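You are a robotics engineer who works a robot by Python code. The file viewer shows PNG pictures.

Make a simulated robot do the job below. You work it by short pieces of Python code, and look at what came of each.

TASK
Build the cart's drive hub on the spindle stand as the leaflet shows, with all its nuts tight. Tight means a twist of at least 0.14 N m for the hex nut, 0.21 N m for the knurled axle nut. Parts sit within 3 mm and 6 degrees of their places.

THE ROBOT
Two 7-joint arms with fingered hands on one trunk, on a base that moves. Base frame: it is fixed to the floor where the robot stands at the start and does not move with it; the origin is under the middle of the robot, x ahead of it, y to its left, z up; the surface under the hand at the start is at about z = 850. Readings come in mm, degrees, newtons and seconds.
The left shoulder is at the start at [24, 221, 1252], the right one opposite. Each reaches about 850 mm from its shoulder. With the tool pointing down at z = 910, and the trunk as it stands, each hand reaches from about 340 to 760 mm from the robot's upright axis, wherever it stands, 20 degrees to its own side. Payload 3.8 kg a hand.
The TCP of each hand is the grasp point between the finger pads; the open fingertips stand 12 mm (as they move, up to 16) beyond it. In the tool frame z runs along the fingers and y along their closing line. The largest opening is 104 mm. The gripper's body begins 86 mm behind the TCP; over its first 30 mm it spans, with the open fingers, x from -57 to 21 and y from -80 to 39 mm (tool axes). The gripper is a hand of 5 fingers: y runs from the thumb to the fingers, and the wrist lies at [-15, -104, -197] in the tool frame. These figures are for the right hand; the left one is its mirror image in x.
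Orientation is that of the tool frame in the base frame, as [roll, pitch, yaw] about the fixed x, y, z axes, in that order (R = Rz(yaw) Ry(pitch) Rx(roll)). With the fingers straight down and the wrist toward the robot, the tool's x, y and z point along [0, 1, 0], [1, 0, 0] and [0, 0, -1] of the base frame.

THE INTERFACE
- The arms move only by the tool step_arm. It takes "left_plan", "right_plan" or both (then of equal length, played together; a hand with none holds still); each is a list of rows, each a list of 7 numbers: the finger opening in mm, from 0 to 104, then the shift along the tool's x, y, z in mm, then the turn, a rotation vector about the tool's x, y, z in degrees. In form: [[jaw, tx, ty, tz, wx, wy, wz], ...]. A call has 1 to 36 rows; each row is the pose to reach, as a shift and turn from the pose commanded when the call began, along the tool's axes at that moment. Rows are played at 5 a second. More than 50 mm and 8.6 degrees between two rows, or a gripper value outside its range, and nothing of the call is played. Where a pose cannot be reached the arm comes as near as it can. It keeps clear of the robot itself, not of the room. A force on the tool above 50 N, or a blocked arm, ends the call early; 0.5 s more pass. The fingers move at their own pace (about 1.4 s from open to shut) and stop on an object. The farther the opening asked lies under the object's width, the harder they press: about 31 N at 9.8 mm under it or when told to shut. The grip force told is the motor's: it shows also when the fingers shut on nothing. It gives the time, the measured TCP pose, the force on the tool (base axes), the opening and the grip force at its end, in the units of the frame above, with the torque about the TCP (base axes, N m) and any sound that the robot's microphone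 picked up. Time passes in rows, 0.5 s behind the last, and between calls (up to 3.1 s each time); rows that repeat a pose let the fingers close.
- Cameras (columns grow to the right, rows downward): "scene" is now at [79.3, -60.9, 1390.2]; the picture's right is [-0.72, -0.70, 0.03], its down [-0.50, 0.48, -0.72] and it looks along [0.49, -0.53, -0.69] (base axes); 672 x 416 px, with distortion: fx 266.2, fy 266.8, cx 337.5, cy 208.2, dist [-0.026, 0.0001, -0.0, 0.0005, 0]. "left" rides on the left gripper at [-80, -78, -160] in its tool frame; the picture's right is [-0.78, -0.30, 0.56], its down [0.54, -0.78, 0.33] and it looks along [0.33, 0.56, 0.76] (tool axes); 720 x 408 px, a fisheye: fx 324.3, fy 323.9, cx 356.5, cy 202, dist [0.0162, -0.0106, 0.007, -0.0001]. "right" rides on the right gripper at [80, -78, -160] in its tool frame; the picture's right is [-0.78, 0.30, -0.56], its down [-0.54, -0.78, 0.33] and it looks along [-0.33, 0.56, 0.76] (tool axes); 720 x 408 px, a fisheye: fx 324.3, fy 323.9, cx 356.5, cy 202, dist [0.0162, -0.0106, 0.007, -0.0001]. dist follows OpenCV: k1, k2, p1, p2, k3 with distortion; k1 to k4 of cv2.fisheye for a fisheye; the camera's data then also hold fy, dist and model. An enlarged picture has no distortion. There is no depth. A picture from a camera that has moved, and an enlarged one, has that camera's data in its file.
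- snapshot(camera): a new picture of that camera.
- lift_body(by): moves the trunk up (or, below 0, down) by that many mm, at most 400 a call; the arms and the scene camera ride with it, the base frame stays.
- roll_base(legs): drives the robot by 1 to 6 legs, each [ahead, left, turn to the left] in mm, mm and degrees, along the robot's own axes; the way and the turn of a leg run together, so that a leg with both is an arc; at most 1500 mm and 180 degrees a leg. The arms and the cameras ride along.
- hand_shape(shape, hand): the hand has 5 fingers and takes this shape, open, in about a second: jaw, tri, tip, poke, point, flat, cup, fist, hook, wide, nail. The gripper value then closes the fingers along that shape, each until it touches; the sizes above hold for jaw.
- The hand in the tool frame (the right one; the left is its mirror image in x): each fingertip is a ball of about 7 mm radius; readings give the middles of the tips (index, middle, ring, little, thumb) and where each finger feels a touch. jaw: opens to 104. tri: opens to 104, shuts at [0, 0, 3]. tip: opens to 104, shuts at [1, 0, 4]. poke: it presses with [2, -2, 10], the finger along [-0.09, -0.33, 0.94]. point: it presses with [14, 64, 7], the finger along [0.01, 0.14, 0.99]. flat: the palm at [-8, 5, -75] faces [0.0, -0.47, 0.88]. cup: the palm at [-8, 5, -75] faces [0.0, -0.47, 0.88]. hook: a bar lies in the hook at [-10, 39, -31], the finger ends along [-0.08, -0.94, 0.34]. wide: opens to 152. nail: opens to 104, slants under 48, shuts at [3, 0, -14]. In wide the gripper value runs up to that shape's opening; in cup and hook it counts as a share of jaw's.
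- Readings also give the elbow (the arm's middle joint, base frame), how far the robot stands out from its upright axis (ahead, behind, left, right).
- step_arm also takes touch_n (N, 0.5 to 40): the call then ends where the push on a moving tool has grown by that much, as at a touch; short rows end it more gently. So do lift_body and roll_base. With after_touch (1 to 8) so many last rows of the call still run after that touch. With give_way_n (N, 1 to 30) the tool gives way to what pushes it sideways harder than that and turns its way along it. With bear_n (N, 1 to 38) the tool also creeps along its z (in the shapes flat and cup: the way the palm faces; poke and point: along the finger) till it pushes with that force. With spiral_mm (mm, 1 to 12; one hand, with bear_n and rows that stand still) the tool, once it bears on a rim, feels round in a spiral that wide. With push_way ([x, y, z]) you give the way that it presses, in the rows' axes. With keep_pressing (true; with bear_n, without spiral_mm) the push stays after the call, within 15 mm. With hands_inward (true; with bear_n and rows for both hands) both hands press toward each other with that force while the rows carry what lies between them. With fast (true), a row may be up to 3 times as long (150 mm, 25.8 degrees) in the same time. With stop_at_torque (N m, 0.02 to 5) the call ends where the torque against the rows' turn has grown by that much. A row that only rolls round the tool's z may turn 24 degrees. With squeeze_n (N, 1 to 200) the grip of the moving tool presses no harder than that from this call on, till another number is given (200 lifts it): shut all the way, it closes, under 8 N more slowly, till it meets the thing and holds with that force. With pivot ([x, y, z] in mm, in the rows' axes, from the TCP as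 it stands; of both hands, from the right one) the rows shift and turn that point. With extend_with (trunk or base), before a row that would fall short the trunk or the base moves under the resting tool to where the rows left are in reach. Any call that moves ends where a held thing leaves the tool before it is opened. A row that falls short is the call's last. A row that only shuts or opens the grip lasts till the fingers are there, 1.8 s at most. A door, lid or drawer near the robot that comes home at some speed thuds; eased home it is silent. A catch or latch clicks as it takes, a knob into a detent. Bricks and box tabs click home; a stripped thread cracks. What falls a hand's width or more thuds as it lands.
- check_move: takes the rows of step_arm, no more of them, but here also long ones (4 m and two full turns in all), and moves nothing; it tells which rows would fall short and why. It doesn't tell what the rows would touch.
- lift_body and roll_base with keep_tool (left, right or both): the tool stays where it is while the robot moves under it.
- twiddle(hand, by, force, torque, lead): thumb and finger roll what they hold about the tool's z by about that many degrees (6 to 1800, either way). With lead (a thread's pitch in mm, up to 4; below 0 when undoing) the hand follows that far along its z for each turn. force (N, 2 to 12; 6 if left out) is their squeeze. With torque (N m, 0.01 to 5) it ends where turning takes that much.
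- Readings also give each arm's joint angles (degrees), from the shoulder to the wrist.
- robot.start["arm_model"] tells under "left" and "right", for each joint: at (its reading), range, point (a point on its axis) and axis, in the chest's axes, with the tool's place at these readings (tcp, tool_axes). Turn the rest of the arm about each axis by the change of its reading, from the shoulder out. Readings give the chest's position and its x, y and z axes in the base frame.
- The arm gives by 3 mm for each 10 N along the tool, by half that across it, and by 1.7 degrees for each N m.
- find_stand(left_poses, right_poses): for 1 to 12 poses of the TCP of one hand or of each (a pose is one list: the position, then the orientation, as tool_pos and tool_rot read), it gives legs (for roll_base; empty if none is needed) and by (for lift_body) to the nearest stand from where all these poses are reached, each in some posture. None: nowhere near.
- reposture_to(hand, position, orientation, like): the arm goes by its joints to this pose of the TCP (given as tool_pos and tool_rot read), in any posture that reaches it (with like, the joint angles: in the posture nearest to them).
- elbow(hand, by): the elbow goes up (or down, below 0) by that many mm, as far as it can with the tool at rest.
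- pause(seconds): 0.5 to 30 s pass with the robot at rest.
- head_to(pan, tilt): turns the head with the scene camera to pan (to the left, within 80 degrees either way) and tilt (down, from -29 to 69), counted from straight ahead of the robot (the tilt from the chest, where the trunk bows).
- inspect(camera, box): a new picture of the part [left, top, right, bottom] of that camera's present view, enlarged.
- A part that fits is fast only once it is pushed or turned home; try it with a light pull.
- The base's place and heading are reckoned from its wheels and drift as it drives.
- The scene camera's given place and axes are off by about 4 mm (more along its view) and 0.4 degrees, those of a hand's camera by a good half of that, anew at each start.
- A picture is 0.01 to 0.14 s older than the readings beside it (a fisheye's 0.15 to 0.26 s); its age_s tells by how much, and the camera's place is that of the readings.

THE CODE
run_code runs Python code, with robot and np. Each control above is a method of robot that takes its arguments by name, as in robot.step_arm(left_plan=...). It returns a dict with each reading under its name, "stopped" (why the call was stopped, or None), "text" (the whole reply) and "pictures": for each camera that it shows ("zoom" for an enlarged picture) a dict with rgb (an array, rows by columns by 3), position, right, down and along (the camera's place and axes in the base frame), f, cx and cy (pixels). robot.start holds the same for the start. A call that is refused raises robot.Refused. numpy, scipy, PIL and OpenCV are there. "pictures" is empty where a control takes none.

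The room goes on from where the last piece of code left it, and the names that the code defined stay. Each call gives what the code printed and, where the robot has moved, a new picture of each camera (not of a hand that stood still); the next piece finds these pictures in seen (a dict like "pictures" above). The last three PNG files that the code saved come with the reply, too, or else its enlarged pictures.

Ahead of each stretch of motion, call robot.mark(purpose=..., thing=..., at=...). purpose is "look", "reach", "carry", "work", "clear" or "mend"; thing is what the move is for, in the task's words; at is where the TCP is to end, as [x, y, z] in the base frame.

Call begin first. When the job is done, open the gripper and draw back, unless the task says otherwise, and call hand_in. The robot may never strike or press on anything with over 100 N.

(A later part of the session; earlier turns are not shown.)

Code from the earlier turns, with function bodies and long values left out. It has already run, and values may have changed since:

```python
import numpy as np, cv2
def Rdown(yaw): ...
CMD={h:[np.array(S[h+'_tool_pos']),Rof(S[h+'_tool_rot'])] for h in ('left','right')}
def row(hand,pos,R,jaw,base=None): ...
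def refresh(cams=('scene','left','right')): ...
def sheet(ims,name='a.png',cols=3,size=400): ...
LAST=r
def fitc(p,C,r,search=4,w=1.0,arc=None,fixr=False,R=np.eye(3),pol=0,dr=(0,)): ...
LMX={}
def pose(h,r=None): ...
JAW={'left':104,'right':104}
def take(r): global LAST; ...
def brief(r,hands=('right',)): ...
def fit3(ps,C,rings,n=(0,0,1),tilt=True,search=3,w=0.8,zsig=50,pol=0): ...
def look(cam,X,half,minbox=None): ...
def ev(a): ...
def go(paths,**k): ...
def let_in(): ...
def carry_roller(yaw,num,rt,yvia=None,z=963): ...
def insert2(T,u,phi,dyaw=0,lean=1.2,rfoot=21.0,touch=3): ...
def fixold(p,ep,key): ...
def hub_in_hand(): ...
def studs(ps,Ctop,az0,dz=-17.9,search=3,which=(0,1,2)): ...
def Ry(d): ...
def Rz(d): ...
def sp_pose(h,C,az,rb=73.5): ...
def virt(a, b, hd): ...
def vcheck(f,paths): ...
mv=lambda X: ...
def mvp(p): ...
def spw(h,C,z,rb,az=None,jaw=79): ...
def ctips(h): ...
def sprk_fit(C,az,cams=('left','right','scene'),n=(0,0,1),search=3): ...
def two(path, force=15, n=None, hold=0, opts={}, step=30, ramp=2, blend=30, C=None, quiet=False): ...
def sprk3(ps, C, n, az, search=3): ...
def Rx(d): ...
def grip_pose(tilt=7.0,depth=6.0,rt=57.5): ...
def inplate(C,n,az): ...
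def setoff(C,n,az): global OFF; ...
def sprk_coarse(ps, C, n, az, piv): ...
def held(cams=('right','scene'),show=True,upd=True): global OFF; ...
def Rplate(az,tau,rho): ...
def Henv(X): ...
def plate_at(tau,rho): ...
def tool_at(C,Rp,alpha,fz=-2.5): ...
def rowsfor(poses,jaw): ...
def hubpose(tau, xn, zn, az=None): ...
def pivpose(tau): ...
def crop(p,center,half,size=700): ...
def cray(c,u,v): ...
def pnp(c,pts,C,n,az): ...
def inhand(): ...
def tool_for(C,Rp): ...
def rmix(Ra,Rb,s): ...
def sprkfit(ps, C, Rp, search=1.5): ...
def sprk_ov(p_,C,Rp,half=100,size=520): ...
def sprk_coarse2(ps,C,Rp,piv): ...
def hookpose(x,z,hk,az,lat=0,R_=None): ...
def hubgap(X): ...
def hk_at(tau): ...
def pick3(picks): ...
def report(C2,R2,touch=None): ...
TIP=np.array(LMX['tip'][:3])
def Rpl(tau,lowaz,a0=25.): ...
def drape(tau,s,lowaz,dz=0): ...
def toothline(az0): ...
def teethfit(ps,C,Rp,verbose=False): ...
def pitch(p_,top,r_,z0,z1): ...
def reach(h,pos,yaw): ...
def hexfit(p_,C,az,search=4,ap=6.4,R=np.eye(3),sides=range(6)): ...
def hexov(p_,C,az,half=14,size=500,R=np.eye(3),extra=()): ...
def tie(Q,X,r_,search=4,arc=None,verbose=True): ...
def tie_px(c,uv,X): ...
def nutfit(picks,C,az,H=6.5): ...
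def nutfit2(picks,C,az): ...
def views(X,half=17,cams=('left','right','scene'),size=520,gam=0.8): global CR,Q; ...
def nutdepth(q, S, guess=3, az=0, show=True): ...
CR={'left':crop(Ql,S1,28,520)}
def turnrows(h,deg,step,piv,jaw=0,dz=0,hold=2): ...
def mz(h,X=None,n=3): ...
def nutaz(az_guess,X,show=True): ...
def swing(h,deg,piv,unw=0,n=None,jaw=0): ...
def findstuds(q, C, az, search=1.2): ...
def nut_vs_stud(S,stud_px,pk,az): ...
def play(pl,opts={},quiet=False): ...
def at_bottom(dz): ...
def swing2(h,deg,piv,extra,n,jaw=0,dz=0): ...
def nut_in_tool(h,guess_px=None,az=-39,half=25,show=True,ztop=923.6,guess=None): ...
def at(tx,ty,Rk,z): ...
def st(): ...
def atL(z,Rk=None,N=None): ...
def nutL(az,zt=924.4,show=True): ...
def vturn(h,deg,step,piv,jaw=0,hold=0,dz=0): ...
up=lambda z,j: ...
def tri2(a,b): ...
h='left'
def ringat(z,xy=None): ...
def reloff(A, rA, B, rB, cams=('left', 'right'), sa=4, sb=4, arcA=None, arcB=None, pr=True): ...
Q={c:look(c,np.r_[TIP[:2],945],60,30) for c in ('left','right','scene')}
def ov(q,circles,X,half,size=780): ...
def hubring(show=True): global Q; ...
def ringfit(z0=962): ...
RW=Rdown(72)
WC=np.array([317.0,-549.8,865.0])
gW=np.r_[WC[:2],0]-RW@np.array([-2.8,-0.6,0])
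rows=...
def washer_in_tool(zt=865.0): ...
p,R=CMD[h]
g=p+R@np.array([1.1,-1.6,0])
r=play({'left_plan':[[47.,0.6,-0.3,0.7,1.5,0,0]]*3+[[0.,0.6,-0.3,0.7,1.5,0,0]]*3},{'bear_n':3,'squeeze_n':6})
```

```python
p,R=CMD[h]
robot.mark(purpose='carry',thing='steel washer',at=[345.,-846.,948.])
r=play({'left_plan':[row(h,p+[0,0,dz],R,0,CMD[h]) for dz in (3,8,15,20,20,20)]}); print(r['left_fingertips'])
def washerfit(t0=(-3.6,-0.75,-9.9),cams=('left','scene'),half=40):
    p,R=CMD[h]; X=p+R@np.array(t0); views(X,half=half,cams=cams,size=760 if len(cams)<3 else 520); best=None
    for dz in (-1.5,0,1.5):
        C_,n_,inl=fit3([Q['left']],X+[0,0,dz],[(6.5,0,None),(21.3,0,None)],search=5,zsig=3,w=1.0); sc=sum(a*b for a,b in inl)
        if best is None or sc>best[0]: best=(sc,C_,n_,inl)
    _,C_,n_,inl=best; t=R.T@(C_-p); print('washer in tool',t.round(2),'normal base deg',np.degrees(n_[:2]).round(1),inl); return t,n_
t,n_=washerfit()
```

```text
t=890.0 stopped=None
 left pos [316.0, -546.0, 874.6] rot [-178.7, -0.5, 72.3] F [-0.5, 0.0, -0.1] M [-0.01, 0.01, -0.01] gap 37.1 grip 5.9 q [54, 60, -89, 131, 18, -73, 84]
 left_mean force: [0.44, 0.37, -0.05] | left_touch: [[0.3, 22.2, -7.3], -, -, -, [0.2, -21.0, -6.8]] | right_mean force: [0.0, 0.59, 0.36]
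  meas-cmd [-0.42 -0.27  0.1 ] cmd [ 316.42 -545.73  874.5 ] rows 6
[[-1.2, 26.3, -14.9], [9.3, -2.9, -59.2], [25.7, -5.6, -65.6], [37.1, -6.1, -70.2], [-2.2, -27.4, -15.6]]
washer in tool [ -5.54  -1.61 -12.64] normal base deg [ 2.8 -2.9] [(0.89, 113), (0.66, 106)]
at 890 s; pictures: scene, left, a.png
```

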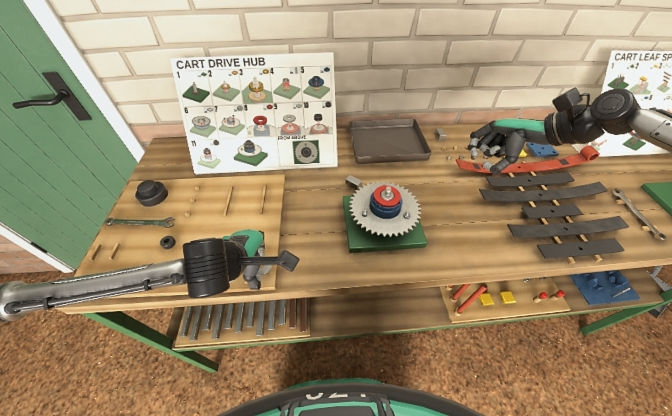

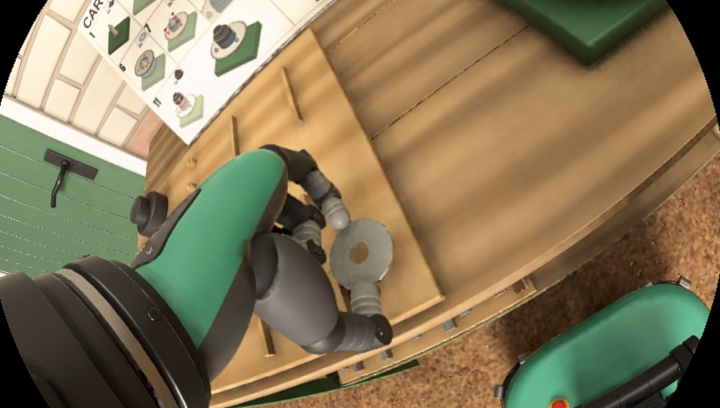

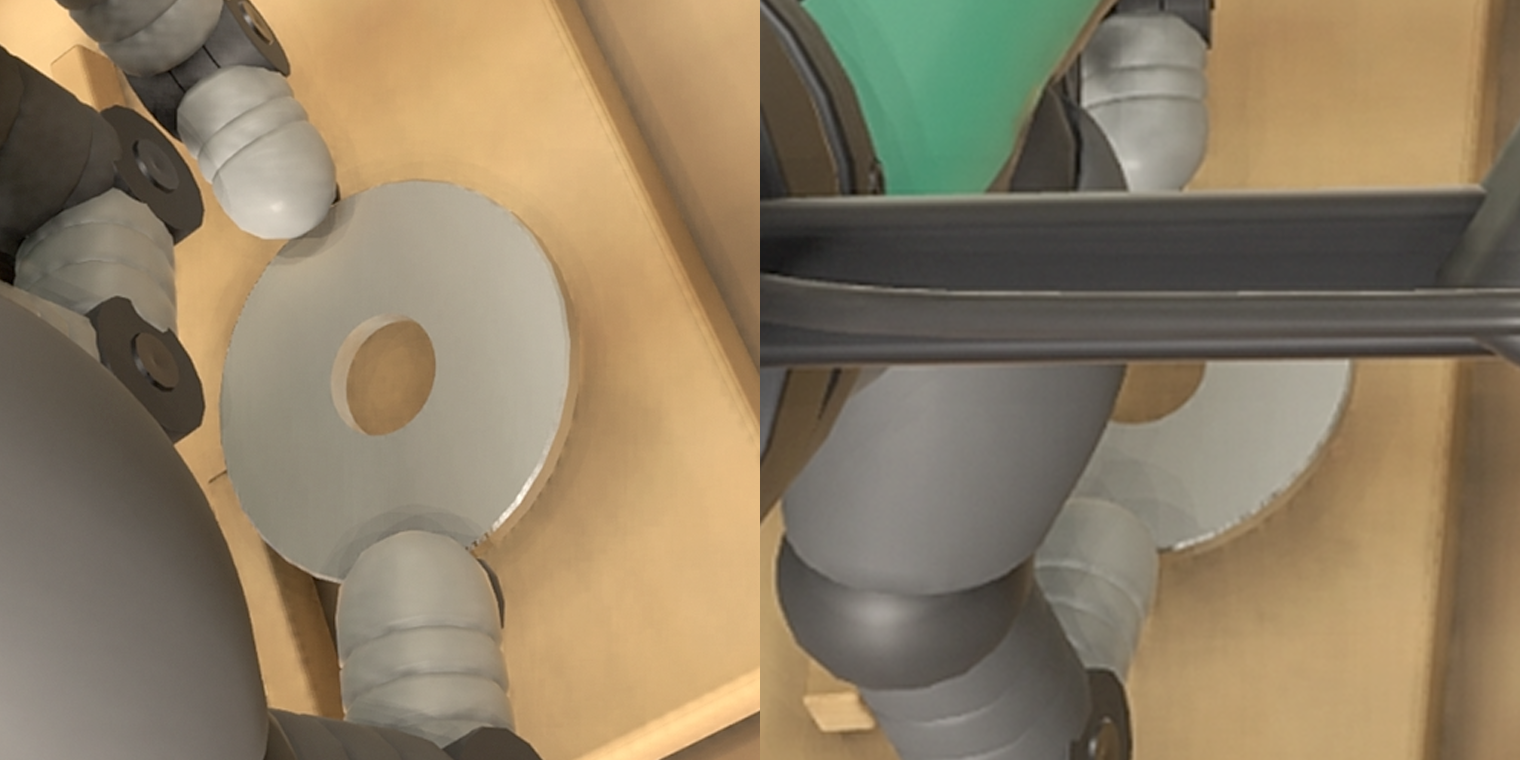

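```python
p,R=CMD[h]; RS=Rdown(62); WT=np.array([-4.1,-0.6,-10.])
def wat(z): return np.r_[TIP[:2],z]-RS@WT
path=[(p+[0,0,50],R,0),(p+[5,-60,125],rmix(R,RS,0.5),0),(wat(1012)+[-5,40,0],RS,0),(wat(1000),RS,0),(wat(989),RS,0)]
r=go({h:path},step=32,blend=25,hold=3); print(r['left_fingertips'])
t,n_=washerfit(WT,cams=('left','right','scene'))
p,R=CMD[h]; X=p+R@WT+[0,0,pose(h)[0][2]-p[2]]
off=reloff(X,6.5,TIP,4.96)
```

```text
t=893.7 stopped=None
 left pos [344.9, -846.4, 980.1] rot [179.9, 0.1, 62.3] F [0.5, 0.0, -0.6] M [0.03, 0.03, -0.02] gap 36.9 grip 6.0 q [73, 6, -83, 87, 35, -81, 72]
 left_mean force: [0.41, -0.2, -0.13] | left_touch: [[0.8, 22.1, -7.5], -, -, -, [-0.3, -20.6, -8.2]] | right_mean force: [0.05, -0.13, -0.04]
  meas-cmd [-0.96 -1.29  1.1 ] cmd [ 345.86 -845.11  979.  ] rows 18
  meas-target [-0.96 -1.29  1.1 ]
[[-1.2, 26.3, -14.9], [9.3, -2.9, -59.2], [25.7, -5.6, -65.6], [37.1, -6.1, -70.2], [-2.7, -26.3, -15.4]]
washer in tool [ -5.57  -1.42 -12.45] normal base deg [ 0.7 -3. ] [(0.98, 93), (0.67, 103)]
{'left': (array([ 342.93, -849.06,  990.1 ]), np.float64(0.8), array([ 342.92, -847.69,  977.24]), np.float64(0.52)), 'right': (array([ 344.19, -850.3 ,  990.1 ]), np.float64(0.7), array([ 347.59, -847.24,  977.24]), np.float64(0.52))}
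offset [-0.89 -1.5  11.58] res [-1.8  -0.39  1.8   0.39]
at 894 s; pictures: scene, left, a.png
```

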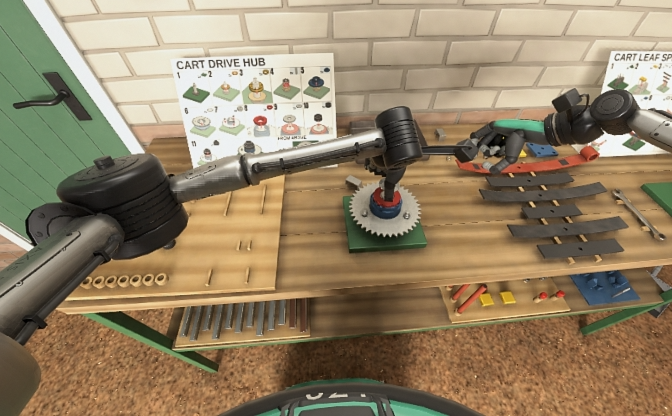

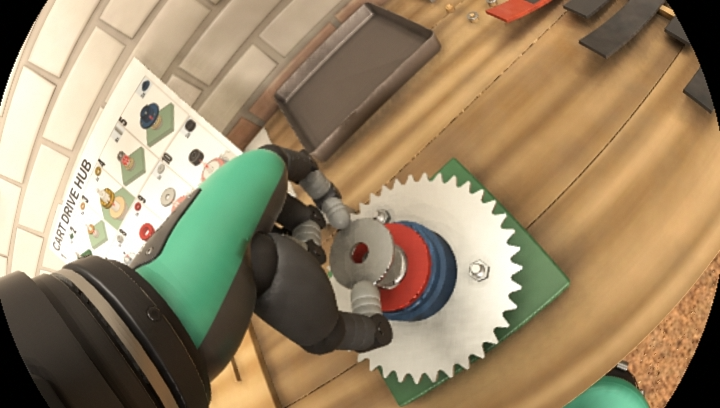

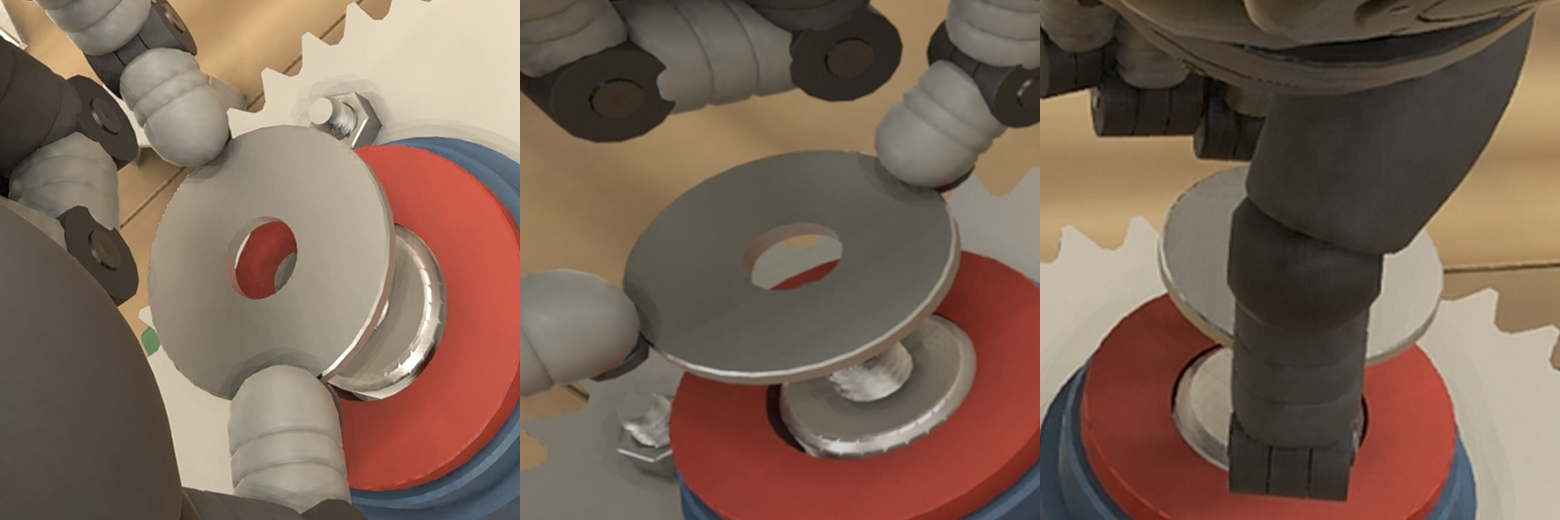

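```python
def tang(items,cams=('left','right'),show=None):
    eq={}; ims=[]
    for c in cams:
        q=Q[c]; dz=-(pose('left')[0][2]-CMD['left'][0][2]) if c=='left' else 0
        az=np.degrees(np.arctan2(*(q['position']-TIP)[1::-1])); tg=ev(az+90); rd=ev(az); v={}; cir=[]; s=c
        for nm,r_,z_,ar in items:
            F=fitc(q,np.r_[TIP[:2],z_+dz],r_,search=3.5,fixr=True,arc=None if ar is None else (az+ar[0],az+ar[1]))
            v[nm]=((F['C']-TIP)@tg,(F['C']-TIP)@rd); cir.append((F['C'],r_,(0,255,0))); s+=' | %s t%.2f r%.2f (%.2f)'%(nm,*v[nm],F['inl'])
        print(s,'az %.0f'%az); eq[c]=(tg[:2],v)
        if show: ims.append(ov(q,cir,np.r_[TIP[:2],show[0]+dz],show[1]))
    if show: sheet(ims,cols=len(ims),size=780)
    return eq
def solve2(eq,a,b): return np.linalg.solve(np.array([eq[c][0] for c in eq]),np.array([eq[c][1][a][0]-eq[c][1][b][0] for c in eq]))
refresh(); Q={c:look(c,np.r_[TIP[:2],970],50,30) for c in ('left','right','scene')}
eq=tang([('hole',6.5,990.1,None),('od',21.3,990.1,None),('sh',13.4,956.7,(-75,75)),('neck',31.5,939.5,(-50,50))],show=(972,38))
print('washer-shoulder',solve2(eq,'hole','sh'),solve2(eq,'od','sh'))
```

```text
left | hole t0.49 r-0.14 (0.77) | od t0.76 r0.71 (0.46) | sh t-2.09 r1.01 (0.49) | neck t-1.39 r-2.87 (0.63) az -163
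right | hole t1.61 r1.14 (0.72) | od t1.97 r2.25 (0.46) | sh t-0.38 r-1.68 (0.82) | neck t-1.04 r-0.26 (0.95) az -120
washer-shoulder [ 0.87 -2.43] [ 1.17 -2.63]
at 894 s; pictures: a.png
```

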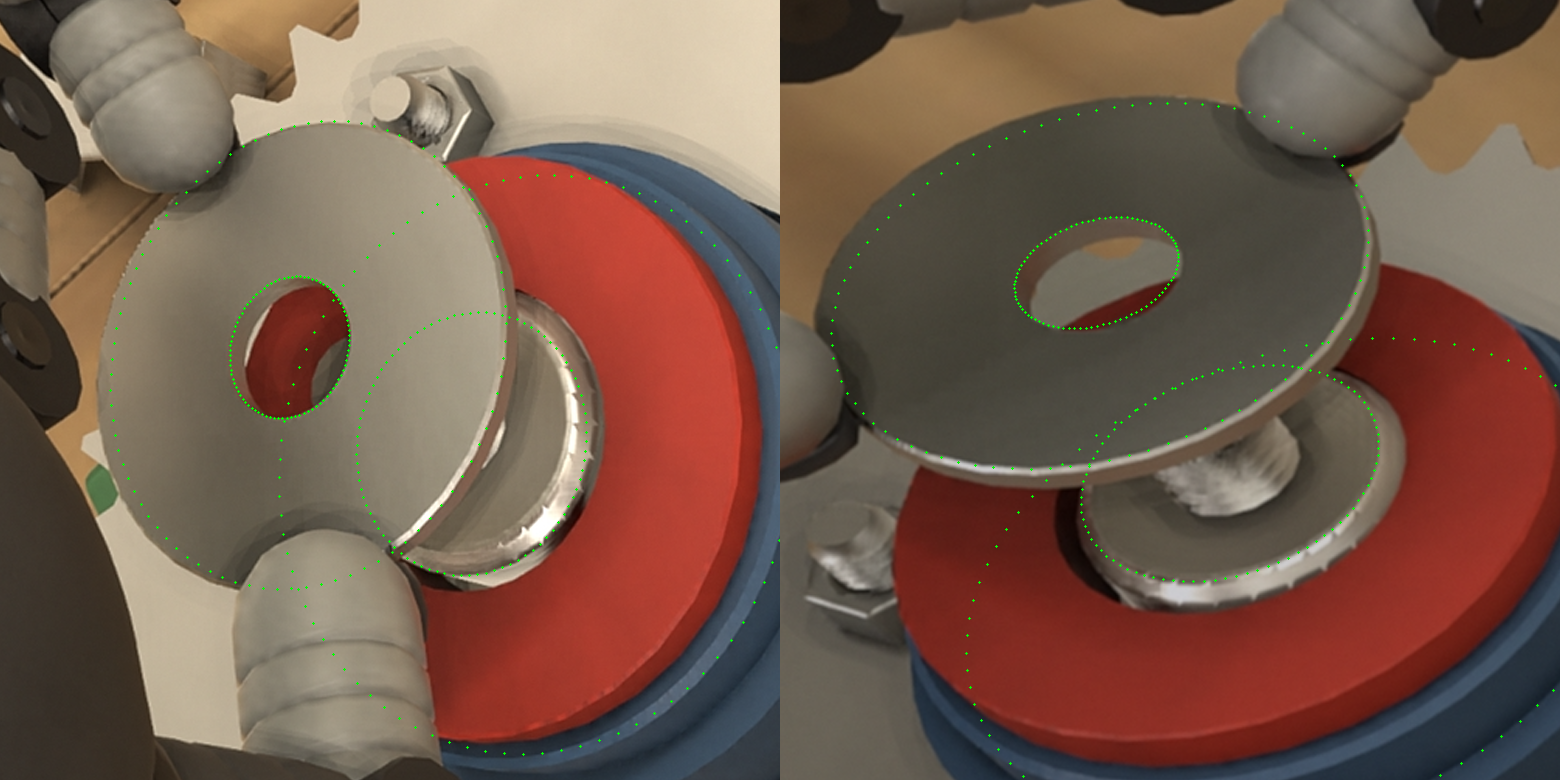

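```python
p,R=CMD[h]
rows=[row(h,p+np.array([0.1*s,1.6*s,-6.8*s]),R,0,CMD[h]) for s in (0.4,0.8,1,1,1,1)]
r=play({'left_plan':rows})
refresh(); Q={c:look(c,np.r_[TIP[:2],978],30,30) for c in ('left','right','scene')}
zw=pose(h)[0][2]+10
eq=tang([('hole',6.5,zw,None),('tip',4.96,977.2,(120,240)),('sh',13.4,956.7,(-60,60))],show=(978,20))
```

```text
t=895.0 stopped=None
 left pos [344.1, -844.1, 972.7] rot [179.9, 0.1, 62.3] F [0.6, -0.1, 0.9] M [0.0, 0.02, -0.02] gap 36.6 grip 5.8 q [72, 6, -83, 87, 35, -81, 72]
 left_mean force: [-0.16, -0.03, -0.13] | left_touch: [[1.5, 22.0, -7.6], -, -, -, [1.3, -21.7, -7.8]] | right_mean force: [-0.02, -0.11, -0.1]
  meas-cmd [-1.86 -0.59  0.5 ] cmd [ 345.96 -843.51  972.2 ] rows 6
left | hole t-1.35 r-0.69 (0.79) | tip t-0.27 r-1.36 (1.00) | sh t-1.73 r0.19 (0.59) az -164
right | hole t-0.28 r-0.25 (0.65) | tip t1.38 r-3.55 (0.59) | sh t-0.50 r-1.95 (0.81) az -120
at 895 s; pictures: scene, left, a.png
```

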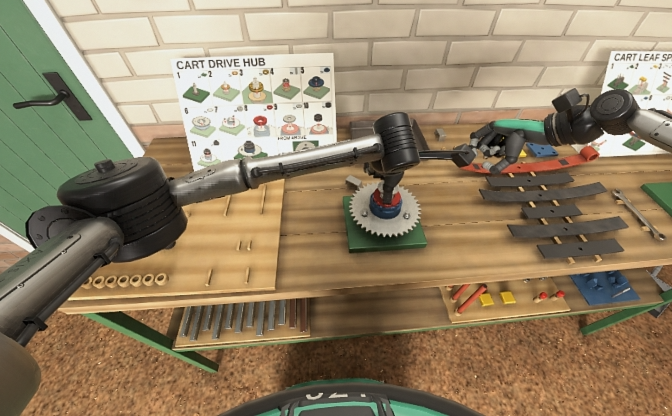

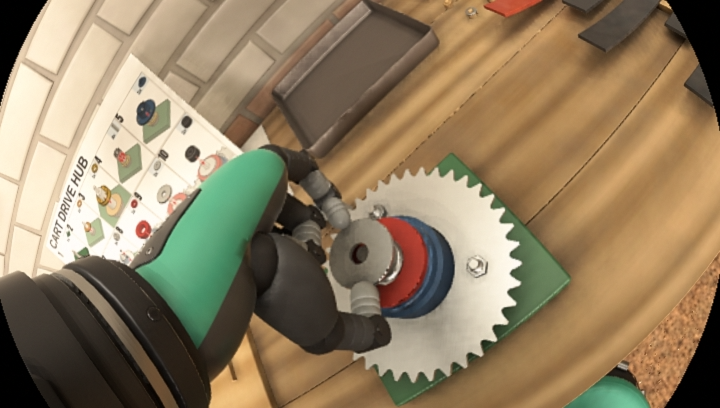

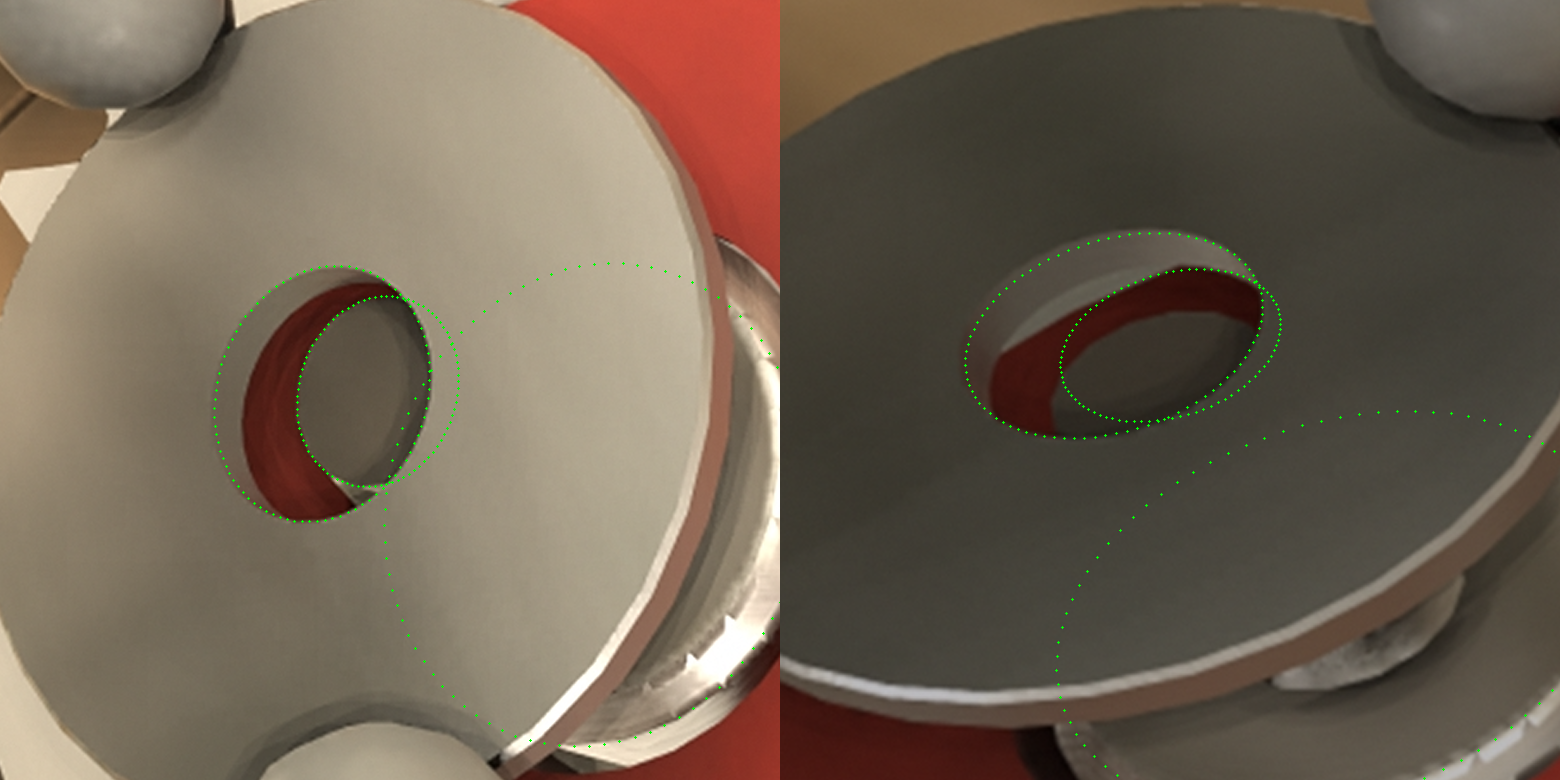

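```python
p,R=CMD[h]; z0=p[2]
rows=[row(h,p+np.array([0.7,-0.65,-d]),R,0,CMD[h]) for d in (1,2.2,3.4,4.6,6,7.5,9.5,12,15,18,20,22,23.5,25,25)]
r=play({'left_plan':rows},{'touch_n':2}); print('down',z0-CMD[h][0][2])
views(np.r_[TIP[:2],965],half=38,cams=('left','right','scene'),size=520)
```

```text
t=897.8 stopped=stopped in row 12 (left hand): the held thing left the tool; the commanded pose is now the measured one
 left pos [346.7, -844.6, 956.1] rot [179.9, 0.1, 62.3] F [-0.1, -0.5, -0.2] M [0.02, 0.0, 0.02] gap 25.4 grip 0.0 q [71, 6, -84, 86, 33, -79, 72]
  meas-cmd [ 0.39 -0.95  1.11] cmd [ 346.31 -843.65  954.99] rows 15
down 17.21124553283505
at 898 s; pictures: scene, left, a.png
```

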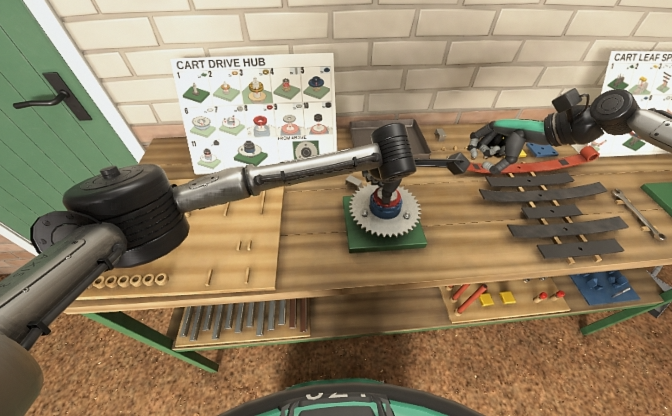

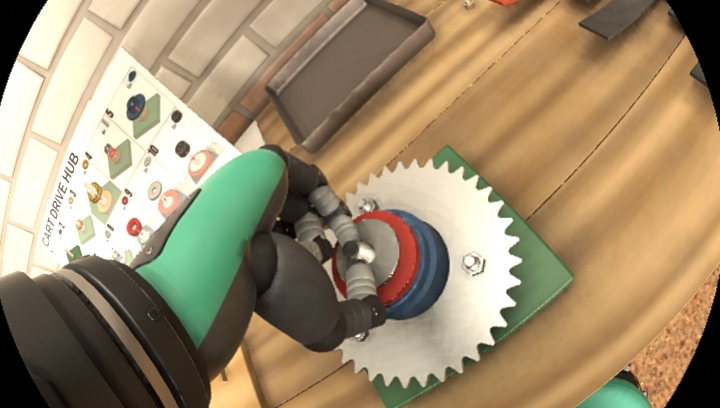

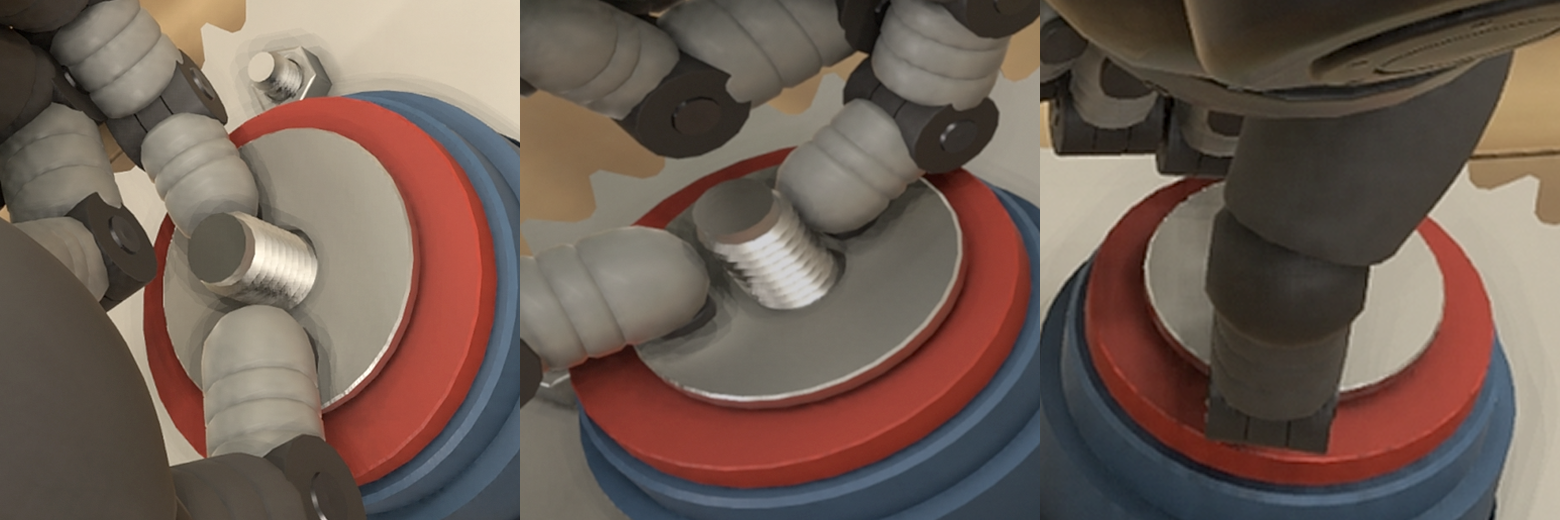

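```python
p,R=CMD[h]; KN=np.array(LMX['knurl'][:3],float); RK=Rdown(72)
robot.mark(purpose='clear',thing='steel washer',at=(p+[0,0,55]).round(1).tolist())
r=play({'left_plan':[row(h,p+[0,0,dz],R,j,CMD[h]) for dz,j in ((0.5,36),(4,40),(14,40),(28,40))]},{'squeeze_n':12},quiet=True)
p,R=CMD[h]; preK=np.r_[KN[:2],935]
robot.mark(purpose='reach',thing='knurled axle nut',at=KN.round(1).tolist())
r=go({h:[(p+[0,0,25],R,44),(p+[25,120,35],rmix(R,RK,0.5),44),(preK+[-10,-40,25],RK,44),(preK,RK,44)]},blend=30,hold=2,quiet=True)
r=robot.hand_shape(shape='tip',hand='left'); take(r); JAW[h]=104; brief(r,('left',))
views(KN,half=50,cams=('left','scene'),size=520); a_,b_=CR['left'][0],CR['scene'][0]
dz=pose(h)[0][2]-CMD[h][0][2]; print(pose(h)[0]-CMD[h][0])
for c in Q:
    for r_ in (6.3,14.5):
        F=fitc(Q[c],KN-[0,0,dz*(c=='left')],r_,search=4); print(c,r_,F and (F['C'].round(2),round(F['r'],2),round(F['inl'],2)))
X=np.r_[TIP[:2],955]
sheet([a_,b_,crop(look('right',X,50,30),X,42,520)[0]],cols=3,size=520)
```

```text
t=904.8 stopped=None
 left pos [461.9, -358.9, 934.5] rot [179.8, -0.2, 72.1] F [1.1, 0.2, 0.7] M [-0.02, 0.0, -0.01] gap 99.5 grip 0.0 q [54, 88, -74, 116, 51, -41, 46]
[ 1.   -1.43 -0.5 ]
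left 6.3 (array([ 460.81, -357.08,  876.45]), np.float64(6.36), np.float64(1.0))
left 14.5 (array([ 460.88, -357.06,  876.45]), np.float64(14.04), np.float64(0.73))
scene 6.3 (array([ 460.68, -357.8 ,  875.95]), np.float64(6.35), np.float64(0.94))
scene 14.5 (array([ 460.68, -357.78,  875.95]), np.float64(13.97), np.float64(0.62))
at 905 s; pictures: scene, left, a.png
```

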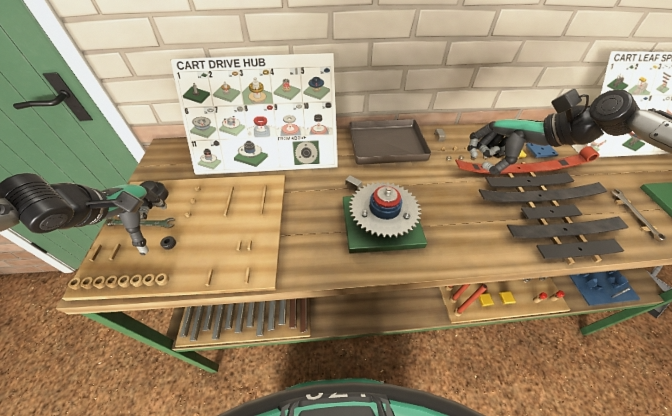

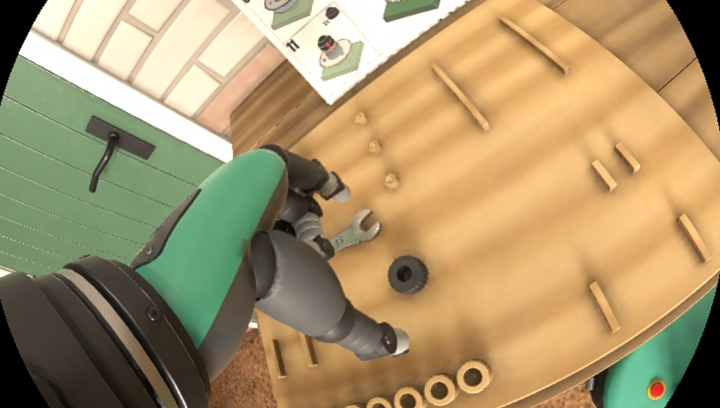

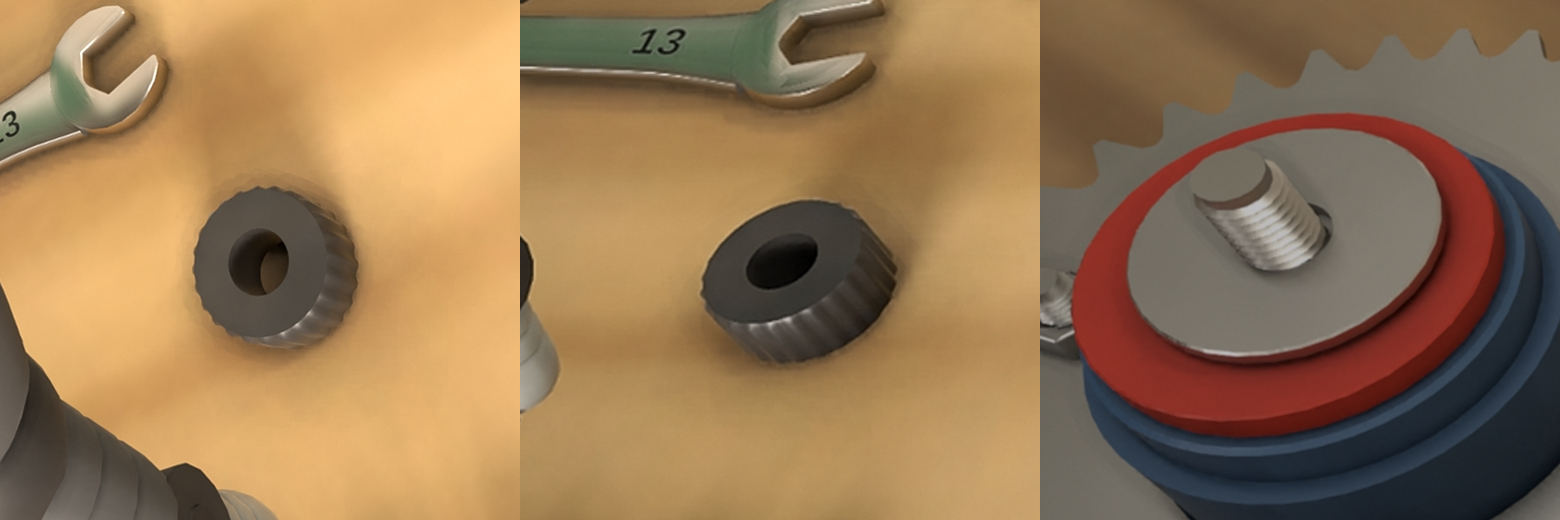

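```python
p,R=CMD[h]; KC=np.array([460.8,-357.1,876.0]); PK=np.array([-0.5,-0.6,0]); gK=np.r_[KC[:2],0]-RK@PK
rows=[row(h,np.r_[p[:2]+(gK[:2]-p[:2])*s,z],RK,j,CMD[h]) for s,z,j in ((0.3,931,88),(0.6,924,72),(0.9,914,56),(1,903,42),(1,895,42),(1,890,42),(1,890,42),(1,890,42),(1,890,42))]
r=play({'left_plan':rows}); print(r['left_fingertips'])
def knurl_in_tool(zt=876.0,cams=('left','scene')):
    p,R=CMD[h]; dz=pose(h)[0][2]-p[2]; X=p+R@PK; X[2]=zt-dz
    views(X,half=36,cams=cams,size=760 if len(cams)<3 else 520); F=fitc(Q['left'],X,6.35,search=6,fixr=True); t=R.T@(F['C']-p); print('nut in tool',t.round(2),round(F['inl'],2)); return t
t=knurl_in_tool()
```

```text
t=906.9 stopped=None
 left pos [461.1, -356.9, 890.7] rot [179.8, -0.2, 72.1] F [-0.4, -0.5, -1.2] M [0.0, 0.04, 0.0] gap 41.9 grip 0.1 q [50, 85, -76, 112, 44, -37, 50]
 left_mean force: [0.06, 0.18, 0.28] | right_mean force: [0.08, 0.06, 0.27]
  meas-cmd [-0.43 -0.09  0.7 ] cmd [ 461.53 -356.81  890.  ] rows 9
[[0.5, 28.3, 4.3], [8.1, -3.4, -46.8], [25.3, -7.3, -54.6], [36.2, -8.2, -62.8], [-0.5, -28.0, 3.2]]
nut in tool [-0.54 -0.15 14.7 ] 0.98
at 907 s; pictures: scene, left, a.png
```

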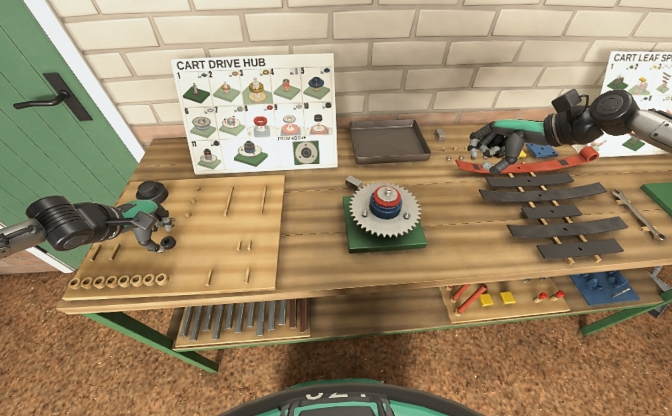

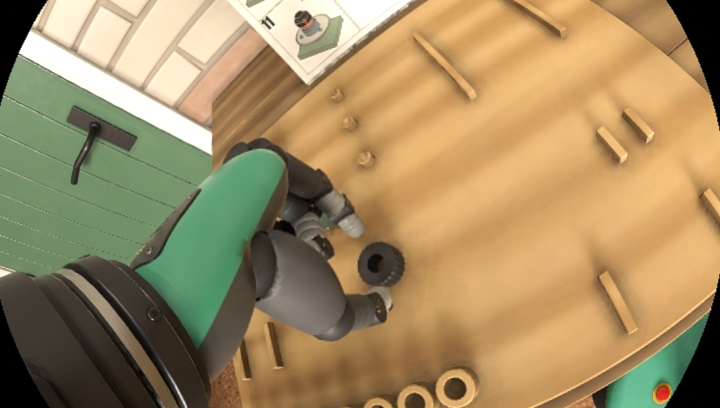

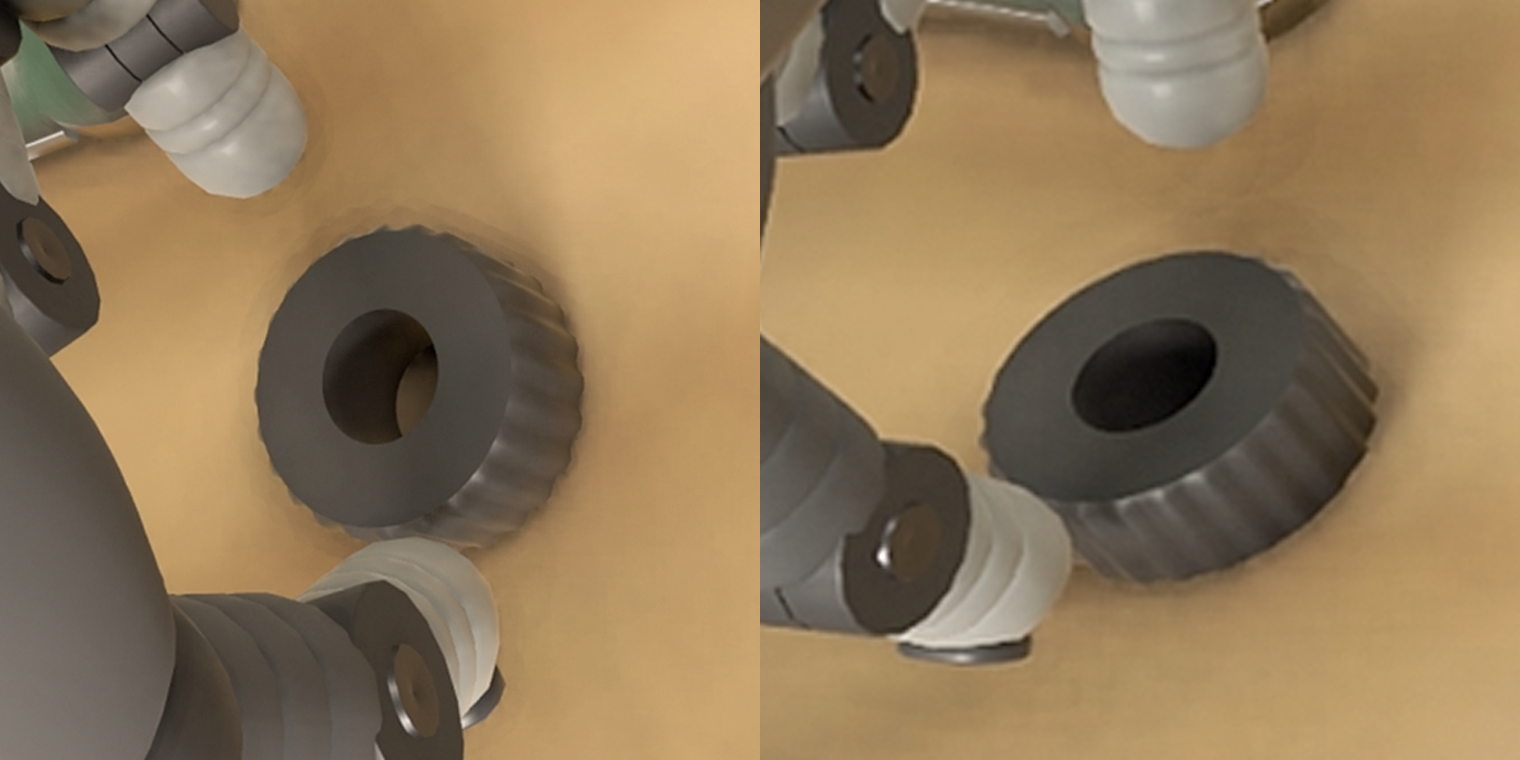

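```python
p,R=CMD[h]; g=p+R@np.array([-0.4,-0.2,0]); g[2]=875.3
r=play({'left_plan':[row(h,np.r_[g[:2],z],R,40,CMD[h]) for z in (884,878.5,875.3,875.3)]+[row(h,g,R,0,CMD[h])]*3},{'squeeze_n':10}); print(r['left_fingertips'])
t=knurl_in_tool()
```

```text
t=909.7 stopped=None
 left pos [461.3, -357.5, 874.2] rot [179.8, -0.2, 72.1] F [-0.1, 0.3, 0.7] M [0.03, -0.03, -0.02] gap 25.8 grip 10.8 q [49, 83, -76, 110, 42, -36, 52]
 left_mean force: [-0.06, 0.13, 0.12] | left_touch: [[-0.5, 15.8, 3.9], -, -, -, [-1.6, -15.3, 3.1]] | right_mean force: [0.1, 0.14, 0.21]
  meas-cmd [ 0.09 -0.37 -1.1 ] cmd [ 461.21 -357.13  875.3 ] rows 7
[[0.0, 19.3, 3.8], [8.2, -4.1, -56.2], [25.1, -7.2, -64.2], [35.9, -7.0, -68.5], [0.4, -20.5, 3.3]]
nut in tool [-1.41 -0.81 -1.8 ] 0.98
at 910 s; pictures: scene, left, a.png
```

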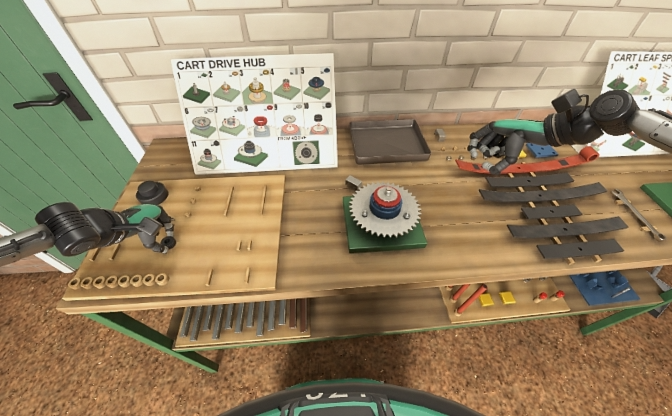

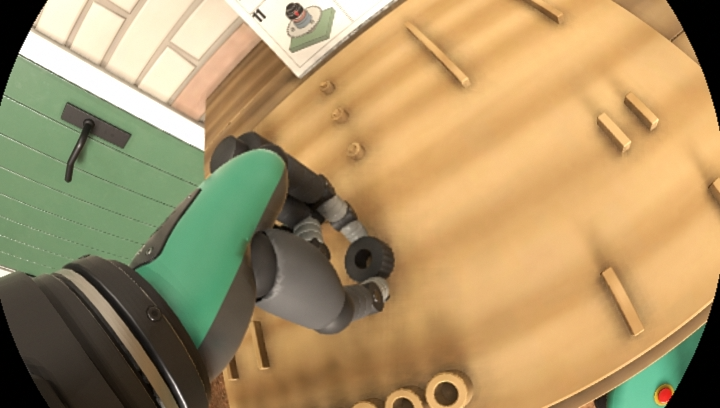

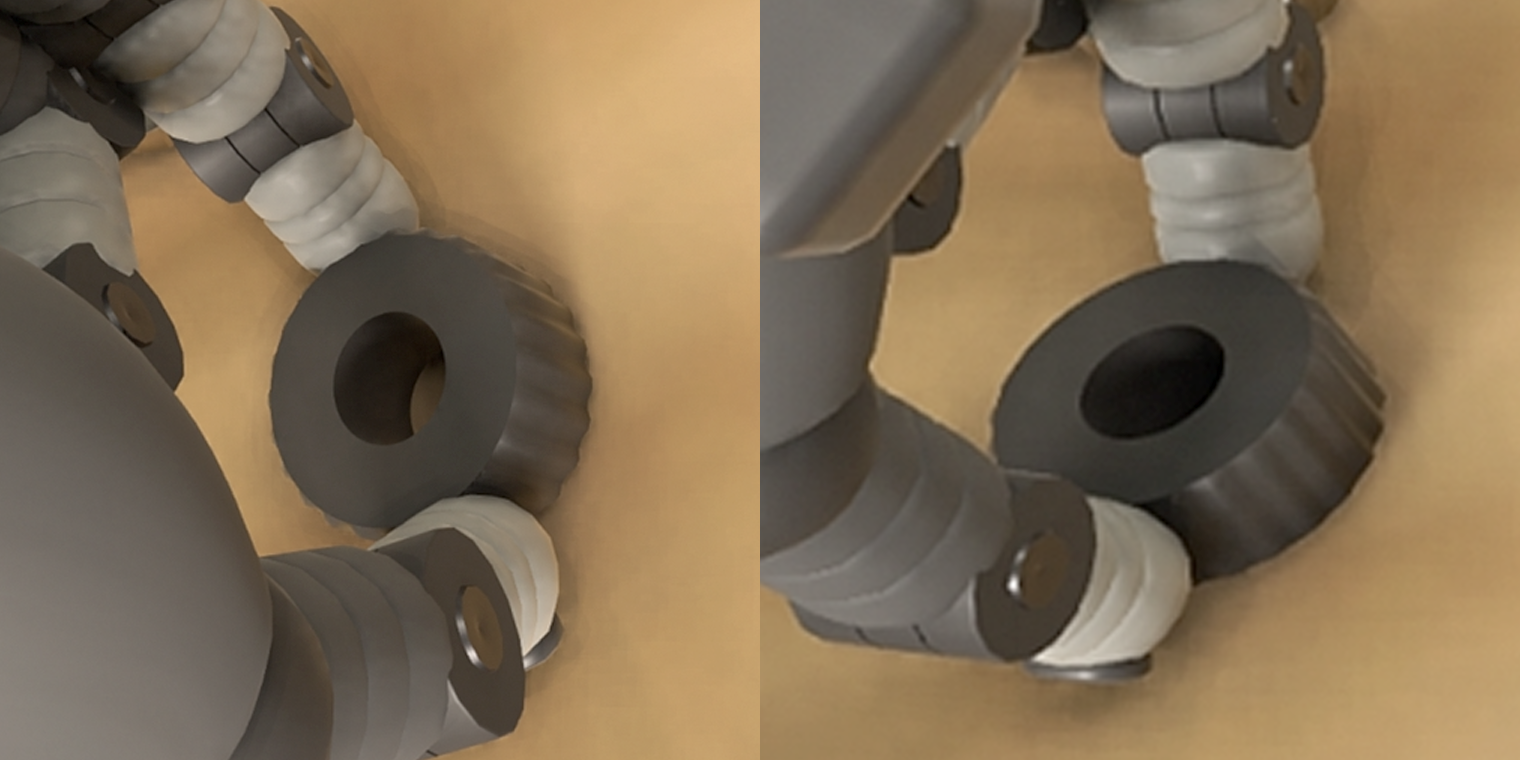

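```python
p,R=CMD[h]; RS=Rdown(62); KT=np.array([-1.4,-0.8,-1.8])
def kat(z): return np.r_[TIP[:2]+np.array([0.7,0.7]),z+14.3]-RS@KT
robot.mark(purpose='carry',thing='knurled axle nut',at=kat(967).round(1).tolist())
path=[(p+[0,0,45],R,0),(p+[-25,-110,130],rmix(R,RS,0.4),0),(kat(1005)+[10,45,0],RS,0),(kat(994),RS,0),(kat(982),RS,0)]
r=go({h:path},step=38,blend=25,hold=3); print(r['left_fingertips'])
refresh(); Q={c:look(c,np.r_[TIP[:2],982],35,30) for c in ('left','right','scene')}
zk=pose(h)[0][2]+1.8
eq=tang([('hole',6.35,zk,None),('bot',14.7,zk-14.3,(-70,70)),('wash',21.3,960.1,(-80,80)),('root',6.5,960.1,(-80,80))],show=(980,32))
p,R=CMD[h]; C_,n_,inl=fit3([Q['left']],p+R@KT,[(6.35,0,None),(14.0,0,None)],search=4,zsig=1); print(R.T@(C_-p),np.degrees(n_[:2]),inl)
```

```text
t=914.1 stopped=None
 left pos [345.0, -847.3, 992.5] rot [179.9, 0.0, 62.0] F [0.1, -0.8, -1.0] M [-0.01, 0.01, 0.02] gap 26.2 grip 4.7 q [73, 5, -81, 88, 36, -83, 70]
 left_mean force: [0.54, -0.19, -0.41] | left_touch: [[-1.7, 14.4, 4.6], -, -, -, [-0.3, -14.5, 2.4]] | right_mean force: [0.01, 0.08, -0.18]
  meas-cmd [-0.47 -0.42 -2.  ] cmd [ 345.47 -846.88  994.5 ] rows 21
  meas-target [-0.47 -0.42 -2.  ]
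[[-0.4, 19.7, 4.9], [7.7, -2.8, -56.7], [25.5, -5.1, -64.2], [37.5, -5.9, -68.8], [0.3, -21.0, 3.0]]
left | hole t-0.38 r-0.40 (0.99) | bot t-0.20 r-1.34 (0.54) | wash t0.00 r1.09 (0.77) | root t-0.01 r0.31 (0.85) az -163
right | hole t1.25 r-1.65 (1.00) | bot t1.31 r-2.72 (0.79) | wash t0.66 r-0.08 (0.68) | root t0.65 r-1.12 (0.84) az -120
[-1.28 -0.57 -0.75] [ 0.71 -0.03] [(0.99, 120), (0.83, 81)]
at 914 s; pictures: scene, left, a.png
```

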